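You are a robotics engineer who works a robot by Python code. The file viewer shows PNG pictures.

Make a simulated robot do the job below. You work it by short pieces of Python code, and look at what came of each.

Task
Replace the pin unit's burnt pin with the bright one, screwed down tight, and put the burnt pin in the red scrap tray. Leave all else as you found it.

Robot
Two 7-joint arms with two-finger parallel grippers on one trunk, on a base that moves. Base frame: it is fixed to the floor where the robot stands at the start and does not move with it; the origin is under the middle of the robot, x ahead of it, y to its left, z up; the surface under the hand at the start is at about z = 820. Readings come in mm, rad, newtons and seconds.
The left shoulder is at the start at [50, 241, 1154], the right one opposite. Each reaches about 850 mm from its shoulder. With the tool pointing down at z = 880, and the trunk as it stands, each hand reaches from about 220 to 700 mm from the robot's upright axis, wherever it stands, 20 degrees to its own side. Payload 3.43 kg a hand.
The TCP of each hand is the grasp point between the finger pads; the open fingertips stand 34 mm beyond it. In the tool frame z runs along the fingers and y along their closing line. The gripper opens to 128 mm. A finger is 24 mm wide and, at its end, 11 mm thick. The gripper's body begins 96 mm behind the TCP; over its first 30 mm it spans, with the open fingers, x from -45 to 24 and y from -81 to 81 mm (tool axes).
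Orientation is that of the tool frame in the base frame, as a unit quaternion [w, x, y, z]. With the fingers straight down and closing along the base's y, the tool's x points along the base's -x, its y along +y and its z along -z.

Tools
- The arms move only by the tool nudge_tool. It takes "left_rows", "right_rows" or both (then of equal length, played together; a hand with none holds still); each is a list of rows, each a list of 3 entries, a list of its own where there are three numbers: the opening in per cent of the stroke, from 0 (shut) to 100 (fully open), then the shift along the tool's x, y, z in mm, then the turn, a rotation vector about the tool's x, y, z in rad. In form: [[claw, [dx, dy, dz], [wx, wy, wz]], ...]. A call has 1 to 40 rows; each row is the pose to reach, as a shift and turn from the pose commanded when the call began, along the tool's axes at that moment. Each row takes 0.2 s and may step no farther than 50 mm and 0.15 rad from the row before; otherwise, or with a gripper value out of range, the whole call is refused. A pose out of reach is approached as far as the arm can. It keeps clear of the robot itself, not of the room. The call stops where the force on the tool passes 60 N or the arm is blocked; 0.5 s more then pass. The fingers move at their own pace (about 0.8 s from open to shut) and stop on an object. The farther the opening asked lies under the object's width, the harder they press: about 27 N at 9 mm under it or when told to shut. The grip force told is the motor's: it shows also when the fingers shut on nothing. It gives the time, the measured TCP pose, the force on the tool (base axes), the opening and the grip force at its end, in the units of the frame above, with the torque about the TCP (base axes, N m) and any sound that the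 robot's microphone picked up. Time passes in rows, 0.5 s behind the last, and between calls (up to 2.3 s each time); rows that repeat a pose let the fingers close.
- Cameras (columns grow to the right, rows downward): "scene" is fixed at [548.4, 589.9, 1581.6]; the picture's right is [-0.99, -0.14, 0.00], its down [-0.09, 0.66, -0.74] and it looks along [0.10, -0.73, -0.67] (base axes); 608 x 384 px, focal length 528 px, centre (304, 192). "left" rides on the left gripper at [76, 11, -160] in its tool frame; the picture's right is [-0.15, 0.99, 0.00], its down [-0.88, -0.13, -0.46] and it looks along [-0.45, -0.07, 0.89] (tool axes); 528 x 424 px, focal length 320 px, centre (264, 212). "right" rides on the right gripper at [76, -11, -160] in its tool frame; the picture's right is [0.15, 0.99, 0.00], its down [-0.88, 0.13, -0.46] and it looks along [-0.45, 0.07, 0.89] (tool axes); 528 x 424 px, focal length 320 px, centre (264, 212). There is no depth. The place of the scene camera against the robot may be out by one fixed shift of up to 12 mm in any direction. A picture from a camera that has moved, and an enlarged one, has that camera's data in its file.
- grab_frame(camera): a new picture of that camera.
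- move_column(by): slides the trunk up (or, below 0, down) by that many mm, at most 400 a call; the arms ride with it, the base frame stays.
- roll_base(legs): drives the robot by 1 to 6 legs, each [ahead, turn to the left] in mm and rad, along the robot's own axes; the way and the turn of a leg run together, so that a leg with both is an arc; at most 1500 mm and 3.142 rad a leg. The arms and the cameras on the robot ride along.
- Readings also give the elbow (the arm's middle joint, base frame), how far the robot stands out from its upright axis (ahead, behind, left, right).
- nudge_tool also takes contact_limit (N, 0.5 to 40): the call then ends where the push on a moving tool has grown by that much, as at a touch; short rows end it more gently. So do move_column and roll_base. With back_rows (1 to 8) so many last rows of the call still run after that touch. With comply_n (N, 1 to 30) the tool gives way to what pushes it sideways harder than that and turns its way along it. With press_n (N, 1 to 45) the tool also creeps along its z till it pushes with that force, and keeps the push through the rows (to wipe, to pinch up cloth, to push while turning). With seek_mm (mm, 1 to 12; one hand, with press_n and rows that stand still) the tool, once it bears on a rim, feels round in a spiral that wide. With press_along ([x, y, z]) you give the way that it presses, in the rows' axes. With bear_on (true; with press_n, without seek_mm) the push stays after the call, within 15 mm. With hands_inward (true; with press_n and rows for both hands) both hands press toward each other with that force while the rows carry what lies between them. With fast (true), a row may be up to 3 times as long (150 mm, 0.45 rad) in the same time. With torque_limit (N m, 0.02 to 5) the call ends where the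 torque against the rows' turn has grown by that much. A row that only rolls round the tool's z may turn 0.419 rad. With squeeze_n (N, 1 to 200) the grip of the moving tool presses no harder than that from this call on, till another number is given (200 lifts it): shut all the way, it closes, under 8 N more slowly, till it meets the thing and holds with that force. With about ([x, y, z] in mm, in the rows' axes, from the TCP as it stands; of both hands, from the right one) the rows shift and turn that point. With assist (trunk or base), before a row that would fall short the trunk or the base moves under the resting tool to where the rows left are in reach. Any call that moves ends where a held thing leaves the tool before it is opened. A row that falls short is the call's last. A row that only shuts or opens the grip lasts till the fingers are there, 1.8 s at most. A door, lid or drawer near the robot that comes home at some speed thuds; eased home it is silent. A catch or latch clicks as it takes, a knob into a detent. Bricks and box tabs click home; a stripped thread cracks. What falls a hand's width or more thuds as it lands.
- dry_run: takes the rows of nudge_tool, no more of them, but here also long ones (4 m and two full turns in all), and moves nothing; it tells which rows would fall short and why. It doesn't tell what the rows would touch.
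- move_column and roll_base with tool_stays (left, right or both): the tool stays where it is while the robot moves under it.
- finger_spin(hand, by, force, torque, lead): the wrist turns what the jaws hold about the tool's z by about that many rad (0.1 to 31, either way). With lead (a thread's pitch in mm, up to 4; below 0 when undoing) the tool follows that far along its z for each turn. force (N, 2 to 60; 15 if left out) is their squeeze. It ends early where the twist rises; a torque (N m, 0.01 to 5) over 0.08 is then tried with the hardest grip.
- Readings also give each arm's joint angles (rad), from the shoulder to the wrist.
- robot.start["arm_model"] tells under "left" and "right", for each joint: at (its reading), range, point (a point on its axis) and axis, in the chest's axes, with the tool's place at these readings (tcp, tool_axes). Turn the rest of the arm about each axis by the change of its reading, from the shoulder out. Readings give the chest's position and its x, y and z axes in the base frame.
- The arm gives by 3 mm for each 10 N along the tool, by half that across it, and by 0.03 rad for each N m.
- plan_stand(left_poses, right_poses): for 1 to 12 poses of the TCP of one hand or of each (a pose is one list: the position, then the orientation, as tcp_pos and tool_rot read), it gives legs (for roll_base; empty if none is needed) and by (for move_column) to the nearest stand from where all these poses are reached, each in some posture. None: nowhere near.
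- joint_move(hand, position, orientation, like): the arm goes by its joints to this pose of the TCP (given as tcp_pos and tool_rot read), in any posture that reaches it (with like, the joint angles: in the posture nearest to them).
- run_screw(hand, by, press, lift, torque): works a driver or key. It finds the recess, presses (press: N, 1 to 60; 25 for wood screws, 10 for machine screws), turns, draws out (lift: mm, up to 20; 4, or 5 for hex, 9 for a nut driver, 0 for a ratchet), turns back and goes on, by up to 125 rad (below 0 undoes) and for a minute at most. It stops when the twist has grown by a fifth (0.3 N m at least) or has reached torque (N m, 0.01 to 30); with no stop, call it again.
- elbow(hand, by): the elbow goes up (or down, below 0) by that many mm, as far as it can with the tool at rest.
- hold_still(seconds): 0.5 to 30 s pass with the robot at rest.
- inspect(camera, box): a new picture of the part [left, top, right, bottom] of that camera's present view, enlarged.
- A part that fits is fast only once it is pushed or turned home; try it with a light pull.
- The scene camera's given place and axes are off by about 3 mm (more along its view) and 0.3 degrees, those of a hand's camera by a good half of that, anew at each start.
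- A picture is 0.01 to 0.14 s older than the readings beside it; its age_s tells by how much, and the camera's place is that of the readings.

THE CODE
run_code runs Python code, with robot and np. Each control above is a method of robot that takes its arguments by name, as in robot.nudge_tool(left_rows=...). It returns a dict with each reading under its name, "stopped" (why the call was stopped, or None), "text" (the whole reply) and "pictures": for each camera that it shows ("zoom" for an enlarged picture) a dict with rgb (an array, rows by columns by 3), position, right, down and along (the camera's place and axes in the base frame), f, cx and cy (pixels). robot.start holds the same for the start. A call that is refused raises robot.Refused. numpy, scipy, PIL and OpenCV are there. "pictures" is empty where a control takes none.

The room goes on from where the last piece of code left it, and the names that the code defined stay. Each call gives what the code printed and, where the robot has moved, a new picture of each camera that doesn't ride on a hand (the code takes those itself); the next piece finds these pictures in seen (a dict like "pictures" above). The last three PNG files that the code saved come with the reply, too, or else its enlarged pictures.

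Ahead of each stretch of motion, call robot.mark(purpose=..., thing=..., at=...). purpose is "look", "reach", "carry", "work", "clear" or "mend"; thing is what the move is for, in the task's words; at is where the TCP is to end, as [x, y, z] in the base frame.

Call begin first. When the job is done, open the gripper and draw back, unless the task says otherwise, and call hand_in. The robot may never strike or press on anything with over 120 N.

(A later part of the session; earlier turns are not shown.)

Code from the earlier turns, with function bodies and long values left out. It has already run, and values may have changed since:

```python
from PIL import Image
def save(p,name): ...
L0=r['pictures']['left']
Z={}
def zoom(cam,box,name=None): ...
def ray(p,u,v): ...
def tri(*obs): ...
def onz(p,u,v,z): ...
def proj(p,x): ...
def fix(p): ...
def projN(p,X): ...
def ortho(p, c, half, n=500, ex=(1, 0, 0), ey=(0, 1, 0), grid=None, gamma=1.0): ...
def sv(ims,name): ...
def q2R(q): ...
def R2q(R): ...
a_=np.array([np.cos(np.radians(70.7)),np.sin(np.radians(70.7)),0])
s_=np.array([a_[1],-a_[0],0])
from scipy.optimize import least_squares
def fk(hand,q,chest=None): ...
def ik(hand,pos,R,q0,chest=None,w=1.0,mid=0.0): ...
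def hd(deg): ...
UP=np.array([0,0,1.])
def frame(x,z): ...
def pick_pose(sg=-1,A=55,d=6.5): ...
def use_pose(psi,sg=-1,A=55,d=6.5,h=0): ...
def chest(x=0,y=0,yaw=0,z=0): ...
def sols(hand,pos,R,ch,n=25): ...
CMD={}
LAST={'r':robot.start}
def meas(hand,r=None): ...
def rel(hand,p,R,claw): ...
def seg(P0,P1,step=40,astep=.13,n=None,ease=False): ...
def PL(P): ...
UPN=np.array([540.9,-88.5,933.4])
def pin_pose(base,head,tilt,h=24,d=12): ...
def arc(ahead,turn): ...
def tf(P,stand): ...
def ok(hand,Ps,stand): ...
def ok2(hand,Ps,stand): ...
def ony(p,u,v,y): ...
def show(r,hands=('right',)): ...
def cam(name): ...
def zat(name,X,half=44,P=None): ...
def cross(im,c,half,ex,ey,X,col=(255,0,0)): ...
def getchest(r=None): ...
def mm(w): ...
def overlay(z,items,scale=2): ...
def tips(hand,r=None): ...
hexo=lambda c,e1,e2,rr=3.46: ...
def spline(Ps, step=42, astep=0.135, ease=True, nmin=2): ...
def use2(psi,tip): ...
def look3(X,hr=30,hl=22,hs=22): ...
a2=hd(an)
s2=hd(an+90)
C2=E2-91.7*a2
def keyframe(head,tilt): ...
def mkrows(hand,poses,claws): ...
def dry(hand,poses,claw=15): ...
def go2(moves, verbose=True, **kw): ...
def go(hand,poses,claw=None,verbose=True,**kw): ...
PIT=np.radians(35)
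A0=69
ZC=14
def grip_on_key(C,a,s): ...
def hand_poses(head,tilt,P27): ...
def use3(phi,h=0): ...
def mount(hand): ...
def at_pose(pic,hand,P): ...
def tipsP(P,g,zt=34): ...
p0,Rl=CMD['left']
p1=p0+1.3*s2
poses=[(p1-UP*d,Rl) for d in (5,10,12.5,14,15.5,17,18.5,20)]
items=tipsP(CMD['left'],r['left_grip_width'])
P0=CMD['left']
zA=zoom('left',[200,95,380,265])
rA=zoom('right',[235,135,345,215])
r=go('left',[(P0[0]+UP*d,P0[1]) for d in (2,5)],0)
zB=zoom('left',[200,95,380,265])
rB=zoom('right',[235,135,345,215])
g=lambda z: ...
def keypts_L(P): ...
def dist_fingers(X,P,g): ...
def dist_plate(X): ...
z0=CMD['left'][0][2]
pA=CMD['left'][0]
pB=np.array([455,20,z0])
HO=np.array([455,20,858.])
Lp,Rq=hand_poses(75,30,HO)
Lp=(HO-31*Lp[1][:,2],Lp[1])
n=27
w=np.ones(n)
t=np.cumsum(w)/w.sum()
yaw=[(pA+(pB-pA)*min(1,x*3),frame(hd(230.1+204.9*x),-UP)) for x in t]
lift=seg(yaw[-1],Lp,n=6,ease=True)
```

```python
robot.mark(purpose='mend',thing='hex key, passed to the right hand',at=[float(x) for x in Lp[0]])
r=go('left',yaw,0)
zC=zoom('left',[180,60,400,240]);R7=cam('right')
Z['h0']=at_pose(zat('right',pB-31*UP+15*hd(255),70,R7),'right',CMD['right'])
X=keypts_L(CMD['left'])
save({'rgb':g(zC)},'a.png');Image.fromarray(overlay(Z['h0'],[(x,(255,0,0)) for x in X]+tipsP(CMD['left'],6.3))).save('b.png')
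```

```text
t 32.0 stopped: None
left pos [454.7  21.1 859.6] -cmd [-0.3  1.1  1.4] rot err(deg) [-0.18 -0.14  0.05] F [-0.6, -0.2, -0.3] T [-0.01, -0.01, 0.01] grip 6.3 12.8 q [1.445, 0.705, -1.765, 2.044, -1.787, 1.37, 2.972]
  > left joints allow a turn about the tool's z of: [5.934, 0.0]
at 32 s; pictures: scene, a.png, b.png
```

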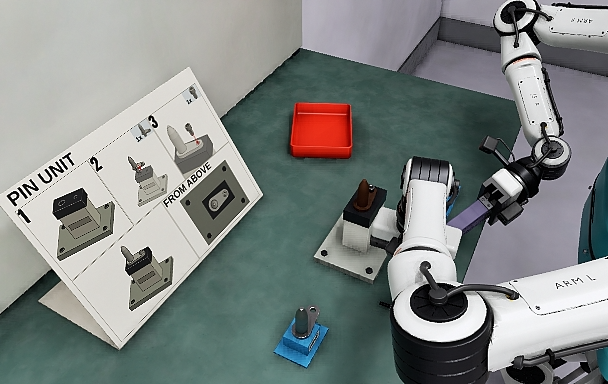

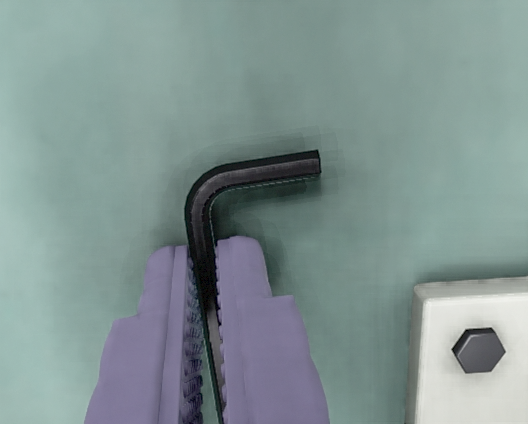

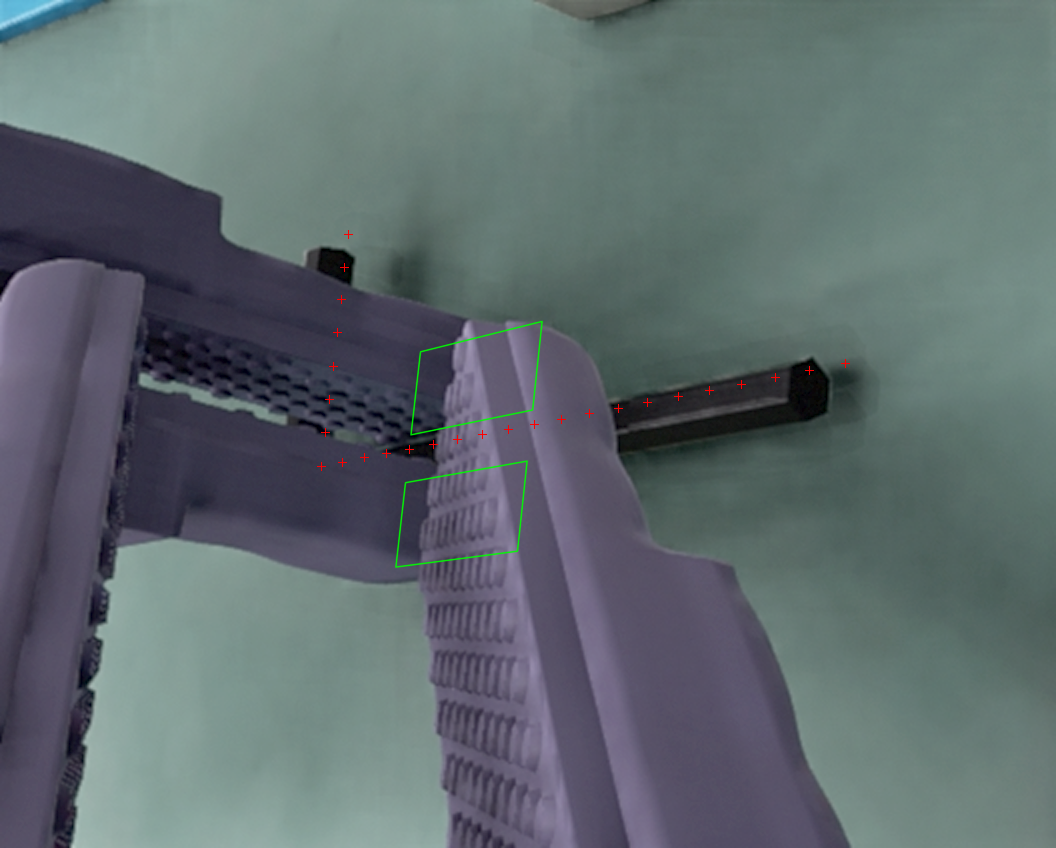

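```python
print(dry('left',lift,0))
r=go('left',lift,0)
R8=cam('right');X=keypts_L(CMD['left'])
Z['h1']=at_pose(zat('right',X[10],70,R8),'right',CMD['right'])
Z['h1l']=at_pose(zat('left',X[4],100),'left',CMD['left'])
Image.fromarray(overlay(Z['h1'],[(x,(255,0,0)) for x in X]+tipsP(CMD['right'],26))).save('a.png')
Image.fromarray(overlay(Z['h1l'],[(x,(255,0,0)) for x in X]+tipsP(CMD['right'],26))).save('b.png')
```

```text
every row is in reach
t 33.7 stopped: None
left pos [459.1  35.2 885.7] -cmd [0.09 0.23 0.85] rot err(deg) [ 0.26  0.13 -0.1 ] F [-0.2, -0.4, -0.6] T [-0.01, -0.01, -0.03] grip 6.3 13.1 q [1.299, 1.124, -1.613, 2.096, -1.497, 0.953, 2.468]
  > left joints allow a turn about the tool's z of: [5.411, -0.524]
at 34 s; pictures: scene, a.png, b.png
```

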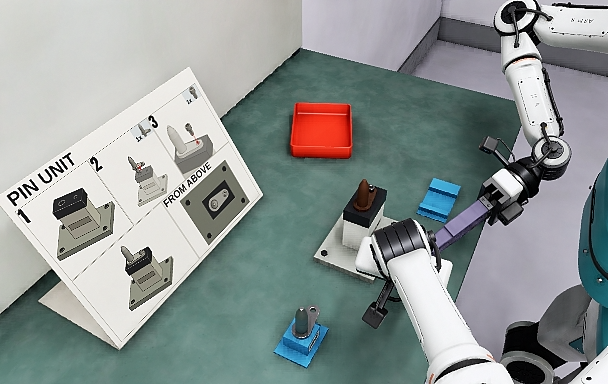

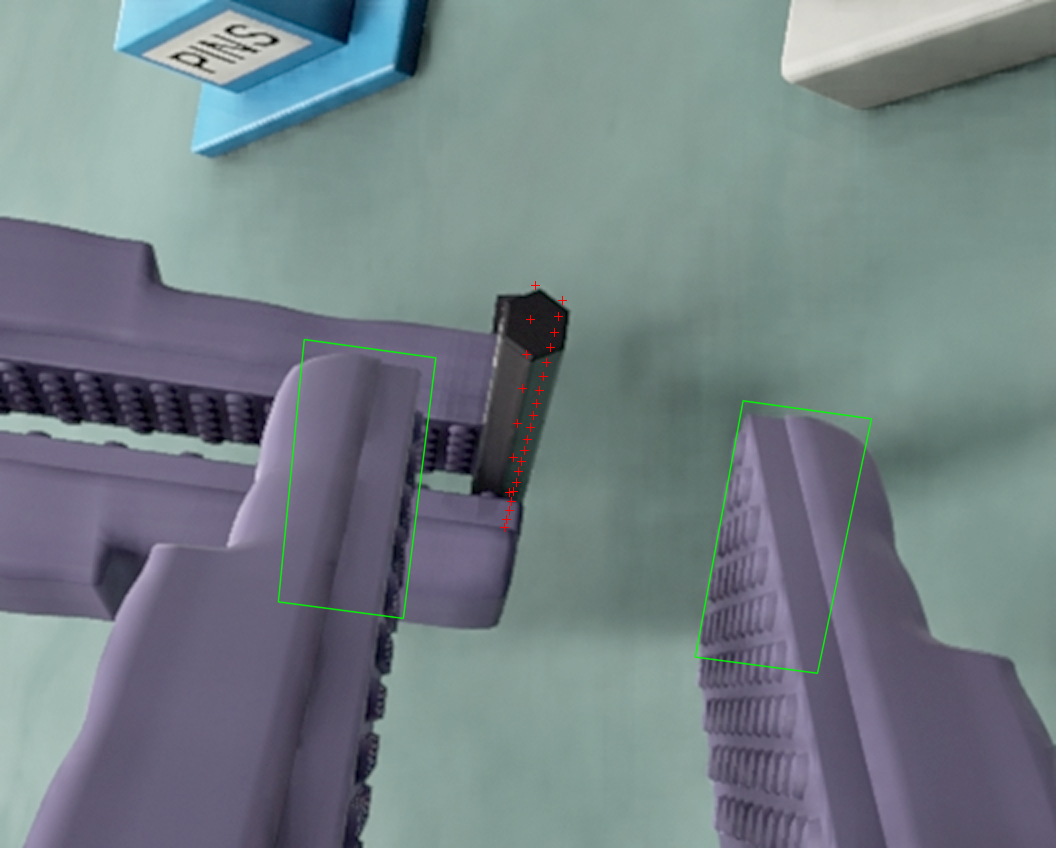

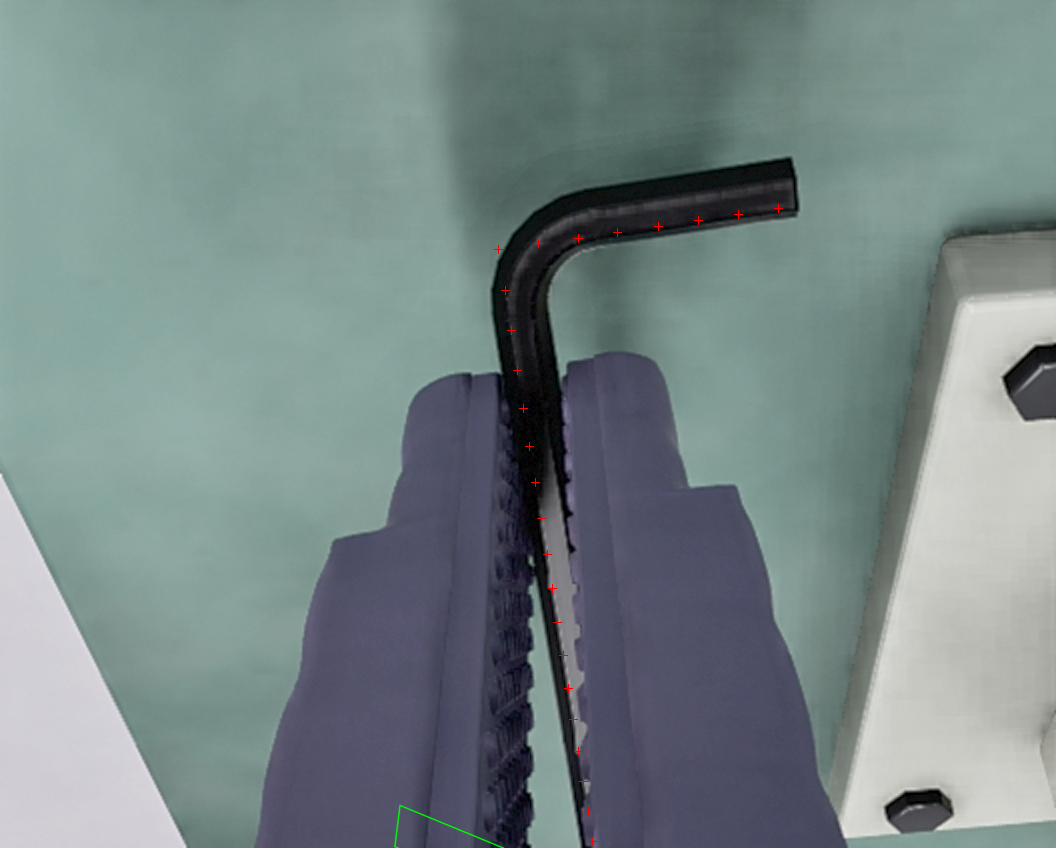

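```python
Rq2=(Rq[0]+Rq[1]@np.array([-0.7,-1.8,0]),Rq[1])
robot.mark(purpose='mend',thing='hex key, taken by the right hand',at=[float(x) for x in Rq2[0]])
pa=seg(CMD['right'],Rq2,n=5,ease=True)
r=go('right',pa,[mm(26),mm(26),mm(20),mm(16),mm(16)])
R9=cam('right');X=keypts_L(CMD['left'])
Z['h2']=at_pose(zat('right',X[10],70,R9),'right',CMD['right'])
Image.fromarray(overlay(Z['h2'],[(x,(255,0,0)) for x in X]+tipsP(CMD['right'],16))).save('a.png')
Z['h2s']=zat('scene',X[10],40);save(Z['h2s'],'b.png')
```

```text
t 35.1 stopped: None
right pos [436.1 -21.9 886.9] -cmd [ 1.07 -0.6   0.81] rot err(deg) [0.31 0.03 0.1 ] F [0.0, -0.8, 0.5] T [0.0, 0.01, 0.0] grip 16.1 0.0 q [1.323, 0.337, -2.173, 2.131, -0.365, -0.972, -0.089]
  > right joints allow a turn about the tool's z of: [4.363, -3.491]
at 35 s; pictures: scene, a.png, b.png
```

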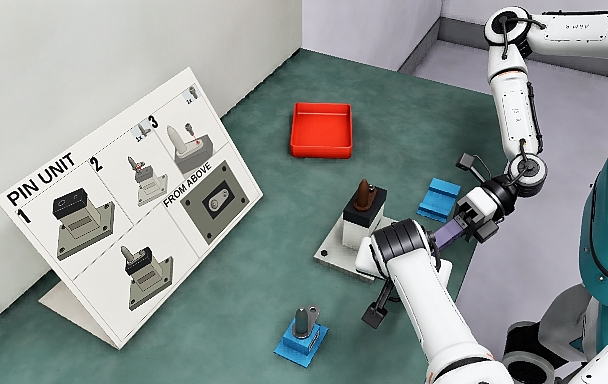

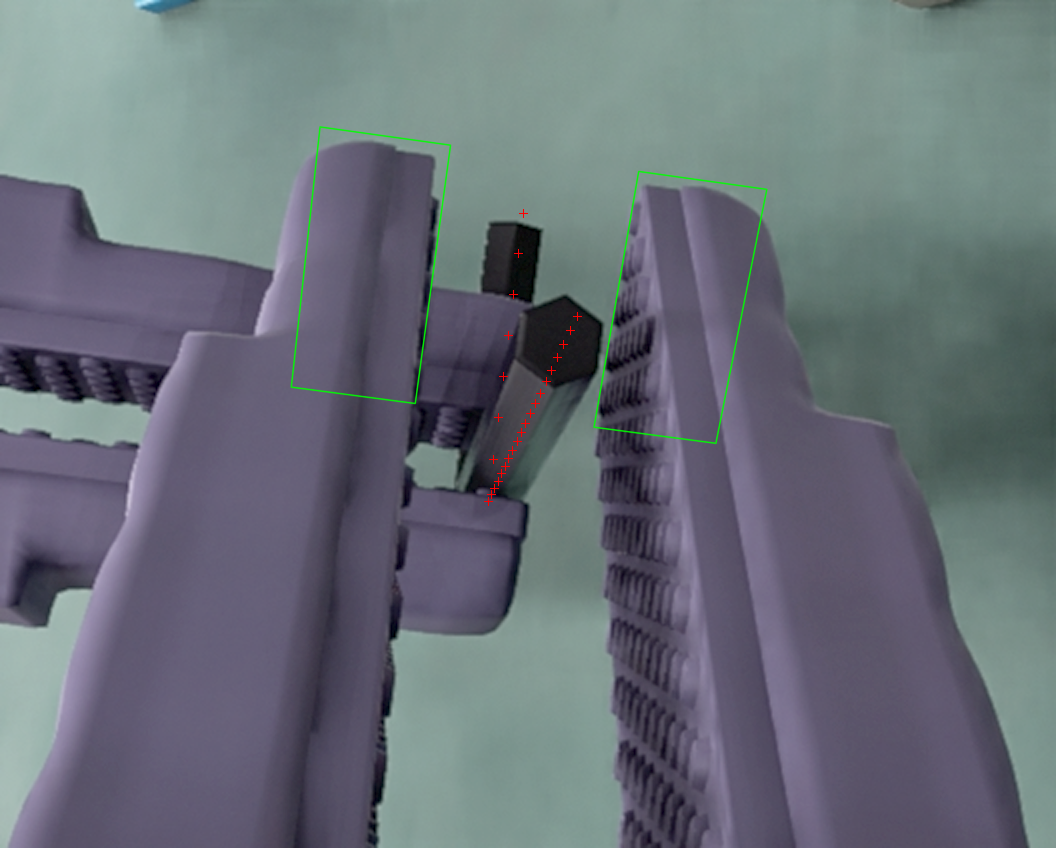

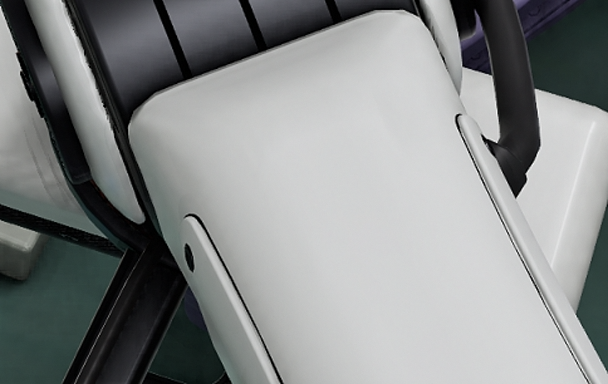

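```python
Pq=(CMD['right'][0]+0.6*CMD['right'][1][:,1],CMD['right'][1])
r=go('right',[Pq]*3,0,squeeze_n=200)
print(r['left_grip_width'],r['left_wrist_force'])
zz=zoom('right',[200,120,340,232]);save({'rgb':g(zz)},'a.png')
if 3<r['right_grip_width']<7:
    Pl=CMD['left']
    robot.mark(purpose='clear',thing='hex key',at=[float(x) for x in Pl[0]-45*Pl[1][:,2]])
    r=go('left',[Pl]+seg(Pl,(Pl[0]-45*Pl[1][:,2],Pl[1]),n=4,ease=True),mm(22))
    print(r['right_grip_width'],r['right_gripper_force'])
    zk=zoom('right',[200,120,340,232]);zl=zoom('left',[164,80,364,240]);sv([g(zk),g(zl)],'b.png')
```

```text
t 36.2 stopped: None
right pos [435.1 -21.8 885.7] -cmd [ 0.15 -0.22  0.13] rot err(deg) [-0.01  0.11  0.18] F [-0.2, 0.6, -0.5] T [-0.11, 0.0, 0.0] grip 5.0 27.1 q [1.325, 0.335, -2.175, 2.129, -0.36, -0.972, -0.093]
  > right joints allow a turn about the tool's z of: [4.363, -3.491]
6.3 [0.3, -0.6, -0.3]
t 38.0 stopped: None
left pos [465.3  58.3 925.9] -cmd [0.46 1.59 2.08] rot err(deg) [-0.   -0.08 -0.03] F [-0.8, 0.4, -0.2] T [-0.01, 0.01, 0.01] grip 22.5 0.0 q [1.351, 1.213, -1.555, 2.126, -1.395, 1.037, 2.409]
  > left joints allow a turn about the tool's z of: [5.411, -0.524]
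5.0 27.3
at 38 s; pictures: scene, a.png, b.png
```

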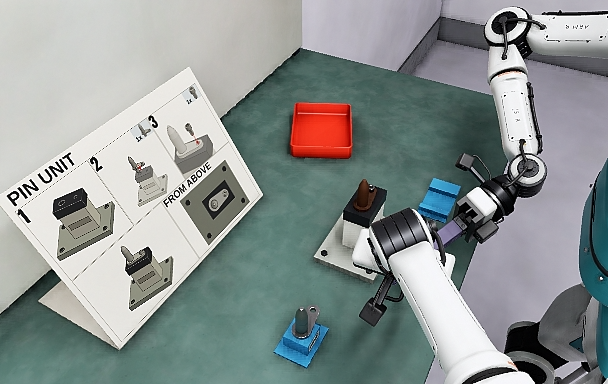

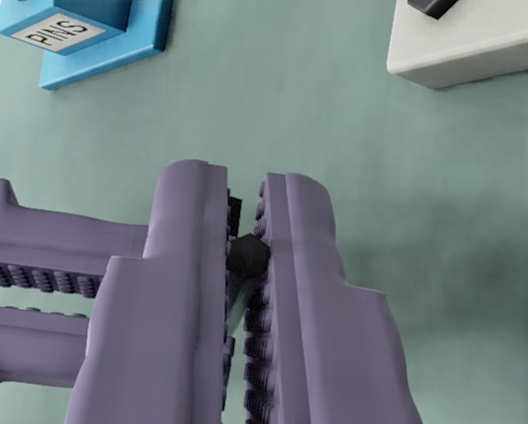

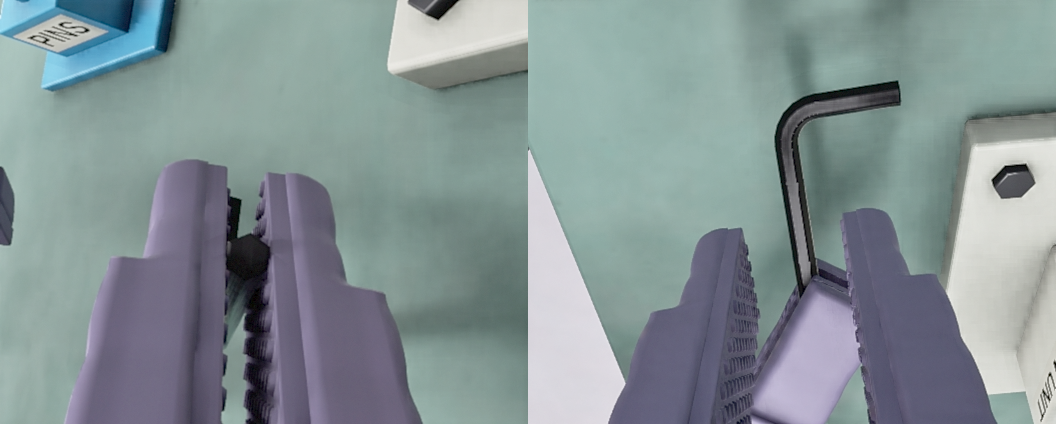

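```python
def avgpose(hand):
    r=LAST['r'];p,R=meas(hand,r);return p,R
PR=CMD['right'];PLm=meas('left')
aT=np.array([np.sin(PIT),0,-np.cos(PIT)]);sT=np.array([np.cos(PIT),0,np.sin(PIT)])
CT=np.array([0,0,ZC])-A0*aT
Z['kg']=at_pose(zat('left',PR[0]+PR[1]@(CT+25*aT+10*sT),70),'left',((CMD['left'][0]+PLm[0])/2,CMD['left'][1]))
c=PR[0]+PR[1]@(CT+25*aT+12*sT);ex=PR[1]@sT;ey=-PR[1]@aT
im=ortho(Z['kg'],c,40,960,ex=ex,ey=ey,grid=5,gamma=.6)
for X in [CT+k*aT for k in (0,15,30,45)]+[CT+k*sT for k in (15,32.2)]+[np.array([-12,0,34]),np.array([12,0,34])]: cross(im,c,40,ex,ey,PR[0]+PR[1]@X)
Image.fromarray(im).save('a.png')
```

```text
at 38 s; pictures: a.png
```

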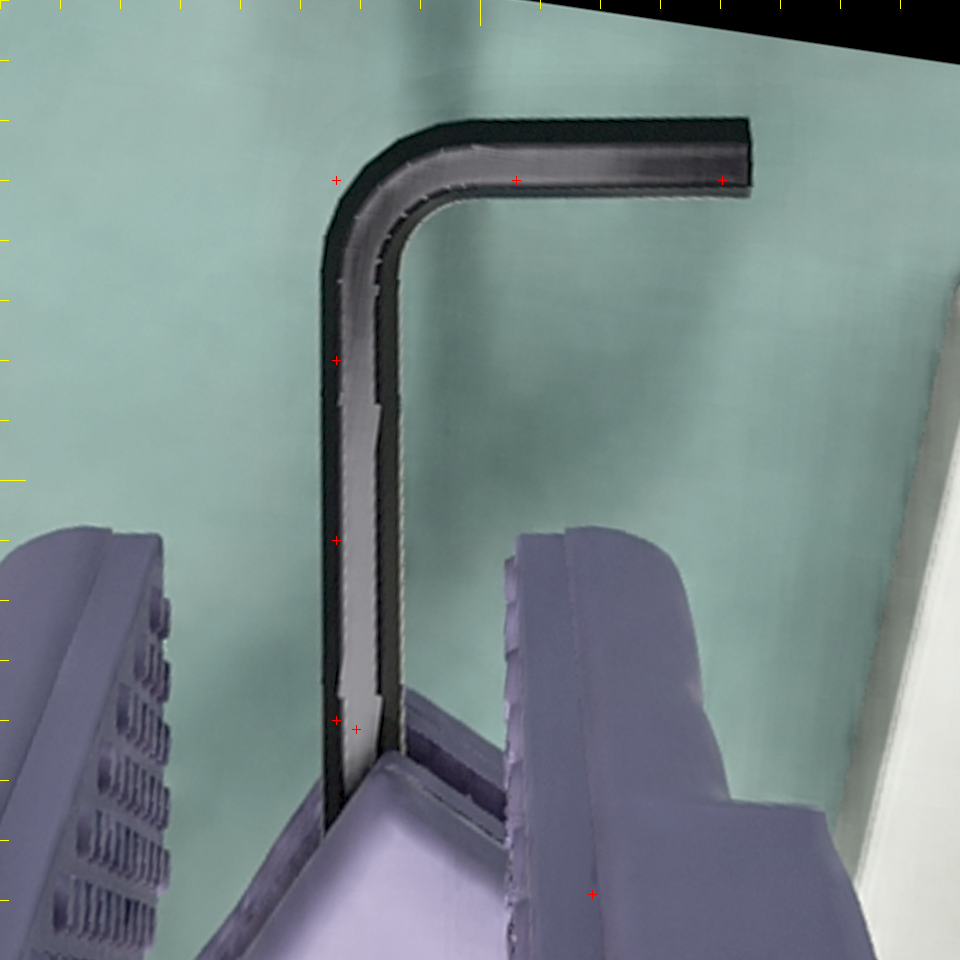

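```python
CT=np.array([0,0,ZC])-(A0+0.9)*aT
TIPT=CT+32.2*sT
SC=np.array([527.6,-126.8,944.0])
def use4(phi,tip):
    a=hd(phi+180);s=-UP
    R=frame(s*np.cos(PIT)+a*np.sin(PIT),-a*np.cos(PIT)+s*np.sin(PIT));return np.array(tip)-R@TIPT,R
def keypts_R(P): return np.array([P[0]+P[1]@(CT+k*aT) for k in np.linspace(0,91.7,20)]+[P[0]+P[1]@(CT+k*sT) for k in np.linspace(0,32.2,8)])
def handpts(P,g):
    Y=[[x,y*sy,z] for x in (-12,12) for sy in (1,-1) for y,z in [(g/2+11,35),(g/2,35),(g/2+11,15),(g/2+17,-9),(g/2+17,-40),(g/2+20,-70),(g/2+25,-96)]]
    Y+=[[x,y,z] for x in (-45,-10,24) for y in (-81,-40,0,40,81) for z in (-96,-126,-160)]+[[x,y,z] for x in (55,100) for y in (-35,35) for z in (-185,-140)]
    return P[0]+np.array(Y,float)@P[1].T
BC=np.array([535.0,-105.5,0])
def dist_unit(X,pin=True):
    u=np.abs((X-BC)@s_);v=np.abs((X-BC)@a_)
    box=lambda hu,hv,top:np.sqrt(np.maximum(0,u-hu)**2+np.maximum(0,v-hv)**2+np.maximum(0,X[:,2]-top)**2)
    d=np.minimum(box(25,43,936),box(60,81,839))
    if pin: d=np.minimum(d,np.hypot(np.maximum(0,np.linalg.norm(X[:,:2]-UPN[:2],axis=1)-10),np.maximum(0,X[:,2]-992)))
    return min(d.min(),(X[:,2]-820).min())
U0=use4(45,SC+13*UP);P0=CMD['right']
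mid=seg(P0,U0,n=10)
W1=(P0[0]+np.array([-22,-30,55]),mid[2][1]);W2=(U0[0]+np.array([-45,25,12]),mid[7][1]);W3=(U0[0]+np.array([-12,2,14]),U0[1])
pr_=spline([P0,W1,W2,W3,U0],step=30)
LV=(SC+45*hd(-15)+75*hd(75)+140*UP,frame(hd(-15),-UP))
Pl=CMD['left'];ml=seg(Pl,LV,n=10)
pl_=spline([Pl,(Pl[0]+np.array([25,35,110]),ml[2][1]),(np.array([560,20,1095.]),ml[6][1]),LV],step=32)
print(len(pr_),len(pl_))
n=max(len(pr_),len(pl_));pad=lambda L,n:list(L)+[L[-1]]*(n-len(L))
pr_=pad(pr_,n);pl_=pad(pl_,n)
from scipy.spatial.distance import cdist
for A,B in zip(pr_,pl_):
    Xr=np.vstack([keypts_R(A),handpts(A,6)]);Xl=handpts(B,22)
    print(keypts_R(A)[-1],round(dist_unit(Xr)),round(dist_unit(Xl)),round(cdist(Xr,Xl).min()))
print(robot.dry_run(left_rows=mkrows('left',pl_,[mm(22)]*n),right_rows=mkrows('right',pr_,[0]*n))['text'])
print(proj(at_pose(L0,'left',LV),SC))
```

```text
17 15
[489.52  34.68 849.5 ] 28 76 35
[484.52  31.3  858.74] 39 94 51
[477.83  25.02 872.1 ] 52 114 75
[472.8   17.46 884.8 ] 62 127 97
[470.27   8.88 896.7 ] 70 138 110
[470.26  -1.39 908.2 ] 73 143 118
[470.88 -15.23 920.52] 69 135 125
[471.97 -31.56 932.98] 59 125 129
[473.54 -49.12 944.76] 52 114 131
[475.57 -66.64 955.06] 48 104 130
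[478.05 -82.87 963.06] 45 92 126
[480.98 -96.54 967.97] 43 81 120
[ 485.47 -107.02  969.57] 40 71 112
[ 496.19 -116.23  970.48] 35 64 100
[ 510.59 -123.21  970.96] 35 61 87
[ 522.26 -126.12  964.62] 29 61 84
[ 527.6 -126.8  957. ] 21 61 86
every row is in reach
[345.41 172.6 ]
at 38 s; pictures: scene
```

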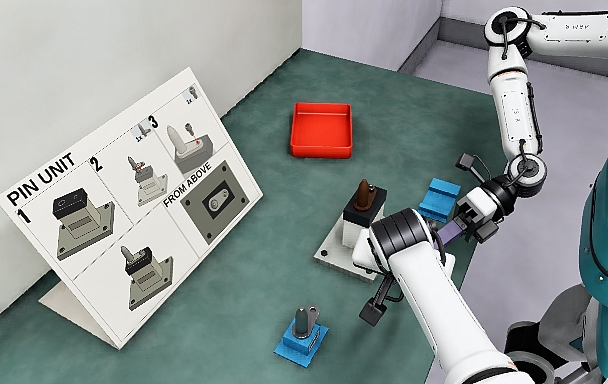

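```python
robot.mark(purpose='carry',thing='hex key to the screw',at=[float(x) for x in U0[0]])
r=go2({'left':(pl_,mm(22)),'right':(pr_,0)})
def look3(X,hr=30,hl=30,hs=24):
    V={'right':at_pose(zat('right',X,hr),'right',CMD['right']),'left':at_pose(zat('left',X,hl),'left',CMD['left']),'scene':zat('scene',X,hs)}
    return V
V=look3(SC+8*UP,36,30,26)
items=[(hexo(SC,hd(45),hd(135)),(255,0,0)),(hexo(CMD['right'][0]+CMD['right'][1]@TIPT,hd(45),hd(135)),(0,255,0))]
for k,nm in zip(('right','left','scene'),('a.png','b.png','c.png')): Image.fromarray(overlay(V[k],items)).save(nm)
```

```text
t 41.8 stopped: None
left pos [ 591.4  -64.5 1083.9] -cmd [ 0.92  1.5  -0.1 ] rot err(deg) [ 0.21 -0.14  0.07] F [0.6, 0.9, 0.4] T [-0.01, -0.01, 0.0] grip 22.5 0.1 q [1.747, 0.34, -1.456, 1.272, -1.464, 1.785, 0.983]
right pos [ 470.9 -185.1  996.4] -cmd [ 0.84 -0.76 -0.83] rot err(deg) [ 0.08 -0.04 -0.02] F [0.3, 0.1, 0.1] T [-0.03, -0.01, -0.01] grip 5.0 27.1 q [1.614, 0.976, -1.873, 2.185, 1.126, -0.401, 0.368]
  > left joints allow a turn about the tool's z of: [3.84, -2.094]
  > right joints allow a turn about the tool's z of: [2.793, -5.411]
at 42 s; pictures: scene, a.png, b.png, c.png
```

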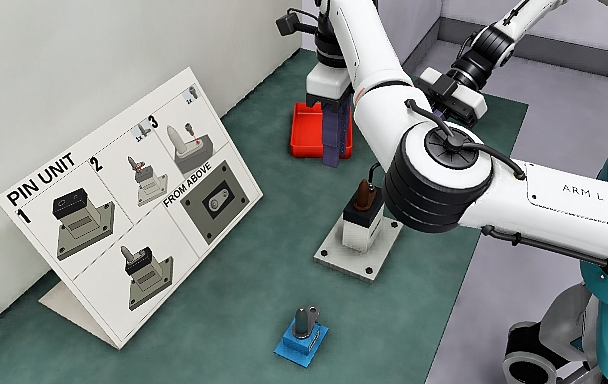

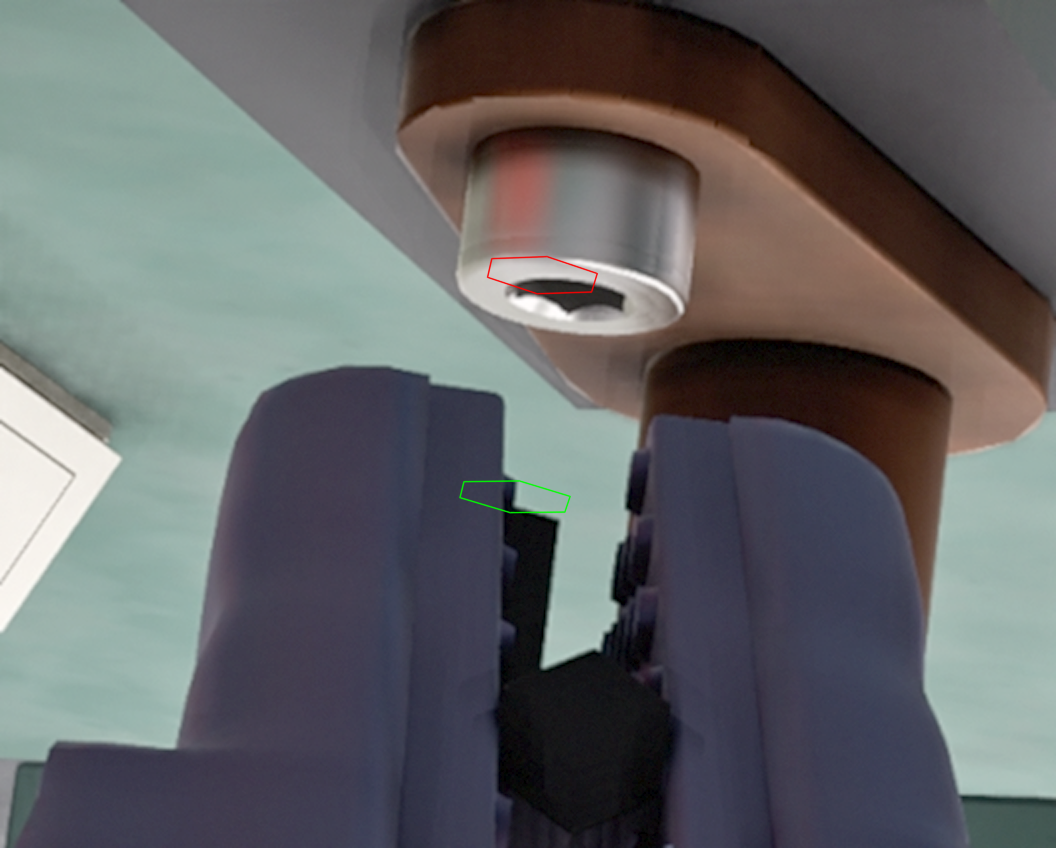

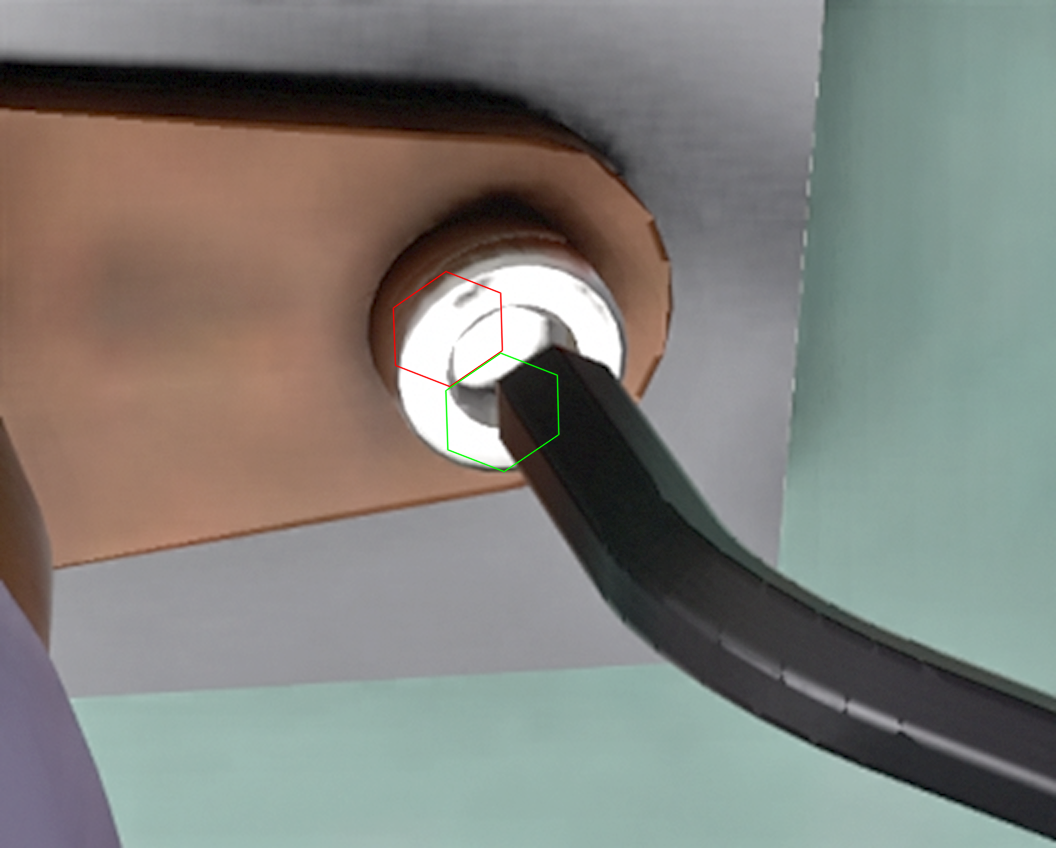

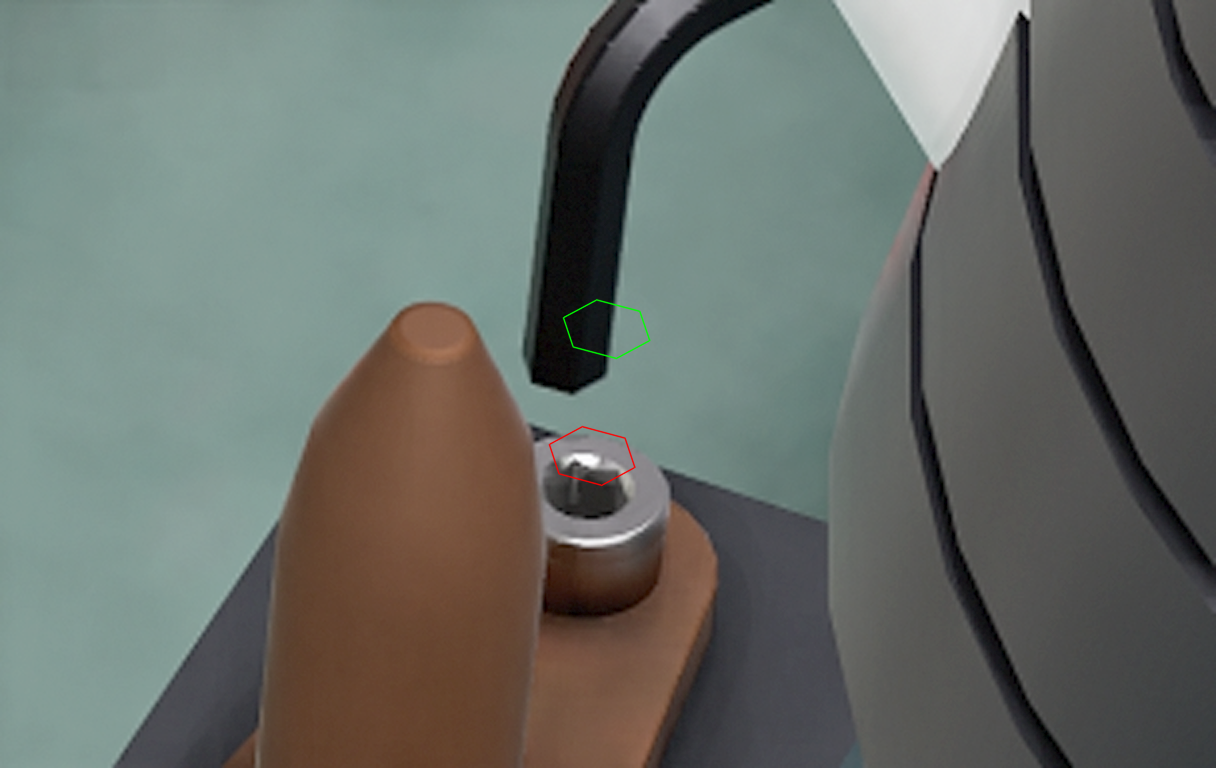

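```python
def reloff(obs,X0):
    # obs: list of (pic, uv_ref, uv_obj, weight) in picture px; returns obj-ref offset
    def f(d):
        return np.concatenate([w*((proj(p,X0+d)-proj(p,X0))-(np.array(b)-np.array(a)))*np.linalg.norm(X0-p['position'])/p['f'] for p,a,b,w in obs])
    s=least_squares(f,np.zeros(3));return s.x,s.fun
H=lambda *a:np.array(a)/2
print(reloff([(V['right'],H(572,296),H(504,522),1),(V['left'],H(512,366),H(555.5,404),1),(V['scene'],H(589,487),H(564,365),.7)],SC))
print(onz(V['right'],286,148,944),tri((V['right'],286,148),(V['left'],256,183)))
sv([ortho(V['left'],onz(V['left'],256,183,944),10,grid=1),ortho(V['scene'],onz(V['scene'],294.5,243.5,944),10,grid=1)],'a.png')
```

```text
(array([ 2.86, -0.08, 12.89]), array([ 0.11, -0.14, -0.19, -0.09,  0.11, -0.42]))
[ 528.32 -123.25  944.  ] (array([ 524.33, -128.75,  945.96]), array([0.76, 0.76]))
at 42 s; pictures: a.png
```

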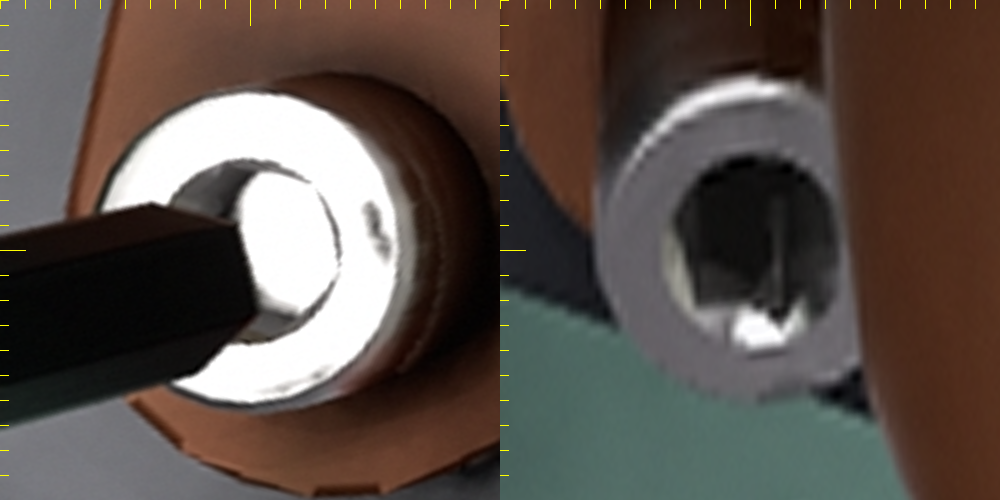

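```python
tipc=CMD['right'][0]+CMD['right'][1]@TIPT
SK=tipc-np.array([2.86,-0.08,12.89])   # socket mouth in the right hand's commanded coordinates
print(SK)
P1=use4(45,SK+2.5*UP)
r=go('right',seg(CMD['right'],P1,n=3,ease=True)+[P1],0)
V=look3(SC+3*UP,30,22,22)
def show3(V,items=()):
    for k,nm in zip(('right','left','scene'),('a.png','b.png','c.png')): Image.fromarray(overlay(V[k],items)).save(nm)
show3(V)
```

```text
[ 524.74 -126.72  944.11]
t 42.7 stopped: None
right pos [ 467.6 -185.5  987.4] -cmd [ 0.4  -1.24  0.56] rot err(deg) [ 0.02 -0.17 -0.09] F [0.3, -0.4, 0.1] T [-0.02, 0.02, -0.03] grip 5.0 27.6 q [1.58, 0.979, -1.869, 2.187, 1.079, -0.394, 0.386]
  > right joints allow a turn about the tool's z of: [2.967, -5.411]
at 43 s; pictures: scene, a.png, b.png, c.png
```

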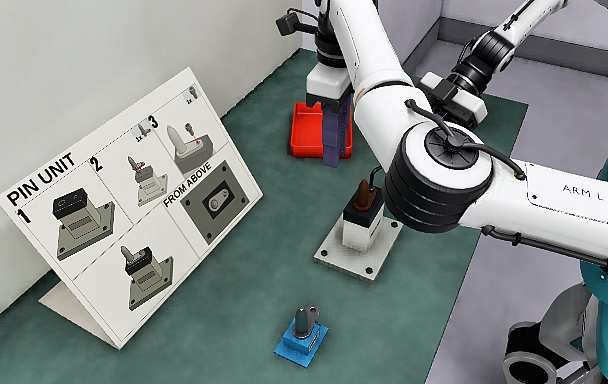

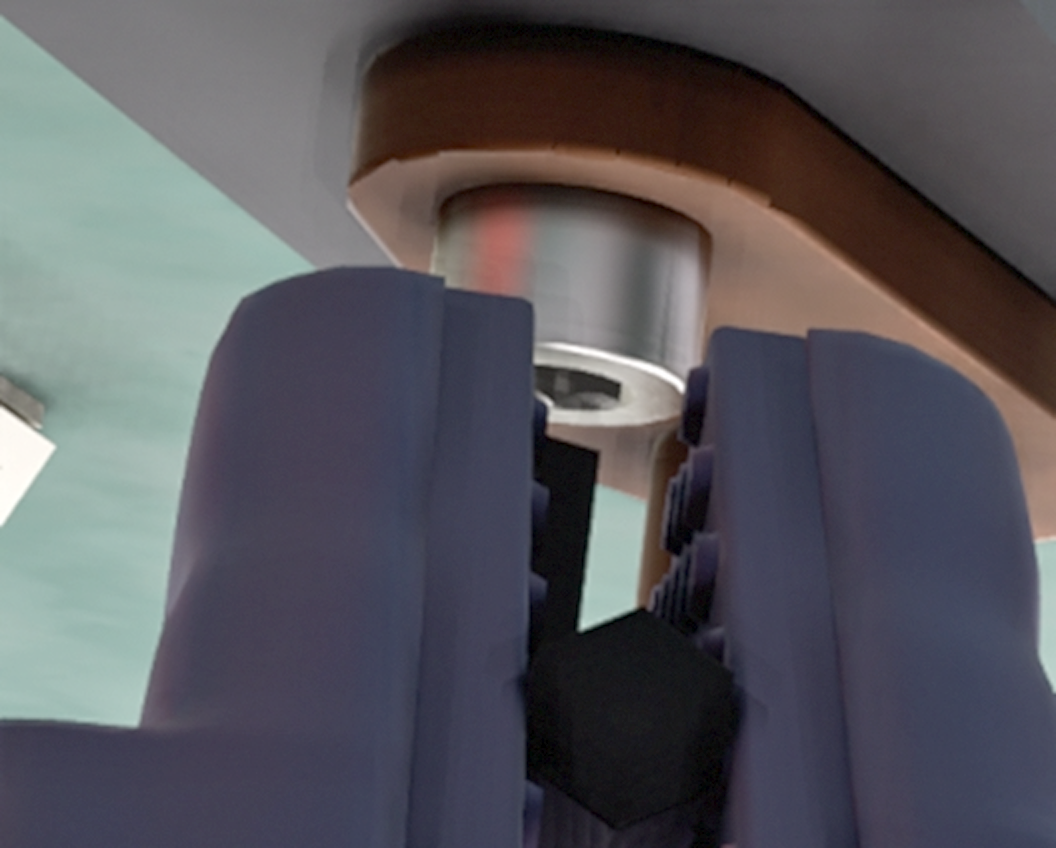

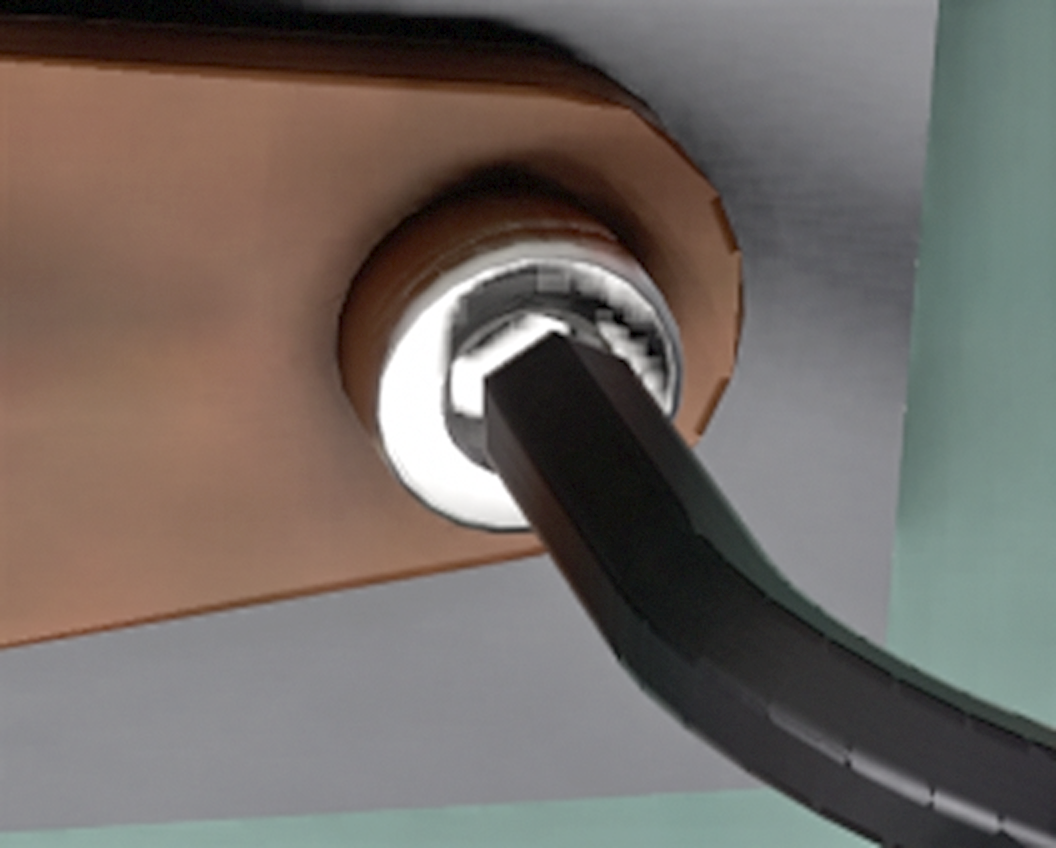

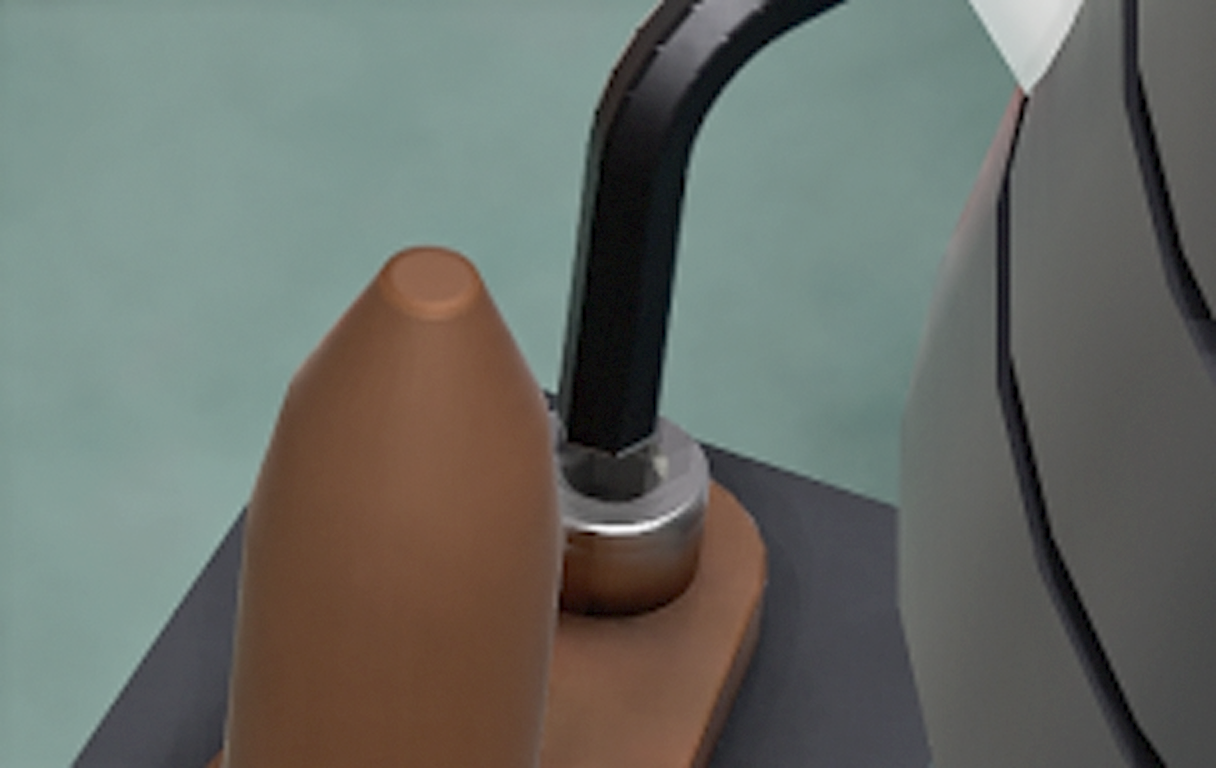

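```python
d,res=reloff([(V['right'],H(557,385),H(533,453),1),(V['left'],H(530.5,389),H(558,408),1),(V['scene'],H(615,466),H(605,421),.7)],SC);print(d,res)
print(dry('right',[use4(x,SK-3.5*UP) for x in range(45,110,10)],0))
```

```text
[ 0.53 -0.46  3.49] [ 0.01  0.08 -0.07 -0.22  0.31 -0.  ]
every row is in reach
at 43 s; pictures: scene
```

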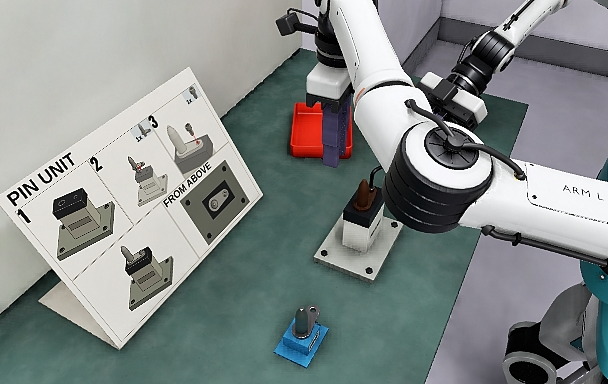

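```python
SK=CMD['right'][0]+CMD['right'][1]@TIPT-d;print(SK)
robot.mark(purpose='work',thing='screw of the burnt pin',at=[float(x) for x in use4(45,SK-4*UP)[0]])
poses=[use4(45,SK+h*UP) for h in (2.2,1.0,0,-1,-2,-3,-4,-5,-6,-7)]
r=go('right',poses,0,contact_limit=3)
print('tip depth',meas('right')[0]+meas('right')[1]@TIPT-SK)
V=look3(SC+3*UP,30,22,22);show3(V)
```

```text
[ 524.21 -126.26  943.12]
t 45.2 stopped: stopped in row 10 (right hand): the force on the tool changed by as much as was asked; the commanded pose now lies on the row's line, as far along as the tool got
right pos [ 466.5 -185.2  978.3] -cmd [-0.17 -1.4   1.94] rot err(deg) [ 0.02 -0.17 -0.09] F [-0.4, -0.6, 0.3] T [0.06, -0.03, -0.03] grip 5.0 27.1 q [1.548, 0.977, -1.864, 2.18, 1.042, -0.387, 0.4]
  > right joints allow a turn about the tool's z of: [2.967, -5.411]
  > stopped in row 10 (right hand): the force on the tool changed by as much as was asked; the commanded pose now lies on the row's line, as far along as the tool got
tip depth [ 0.04 -1.47 -4.86]
at 45 s; pictures: scene, a.png, b.png, c.png
```

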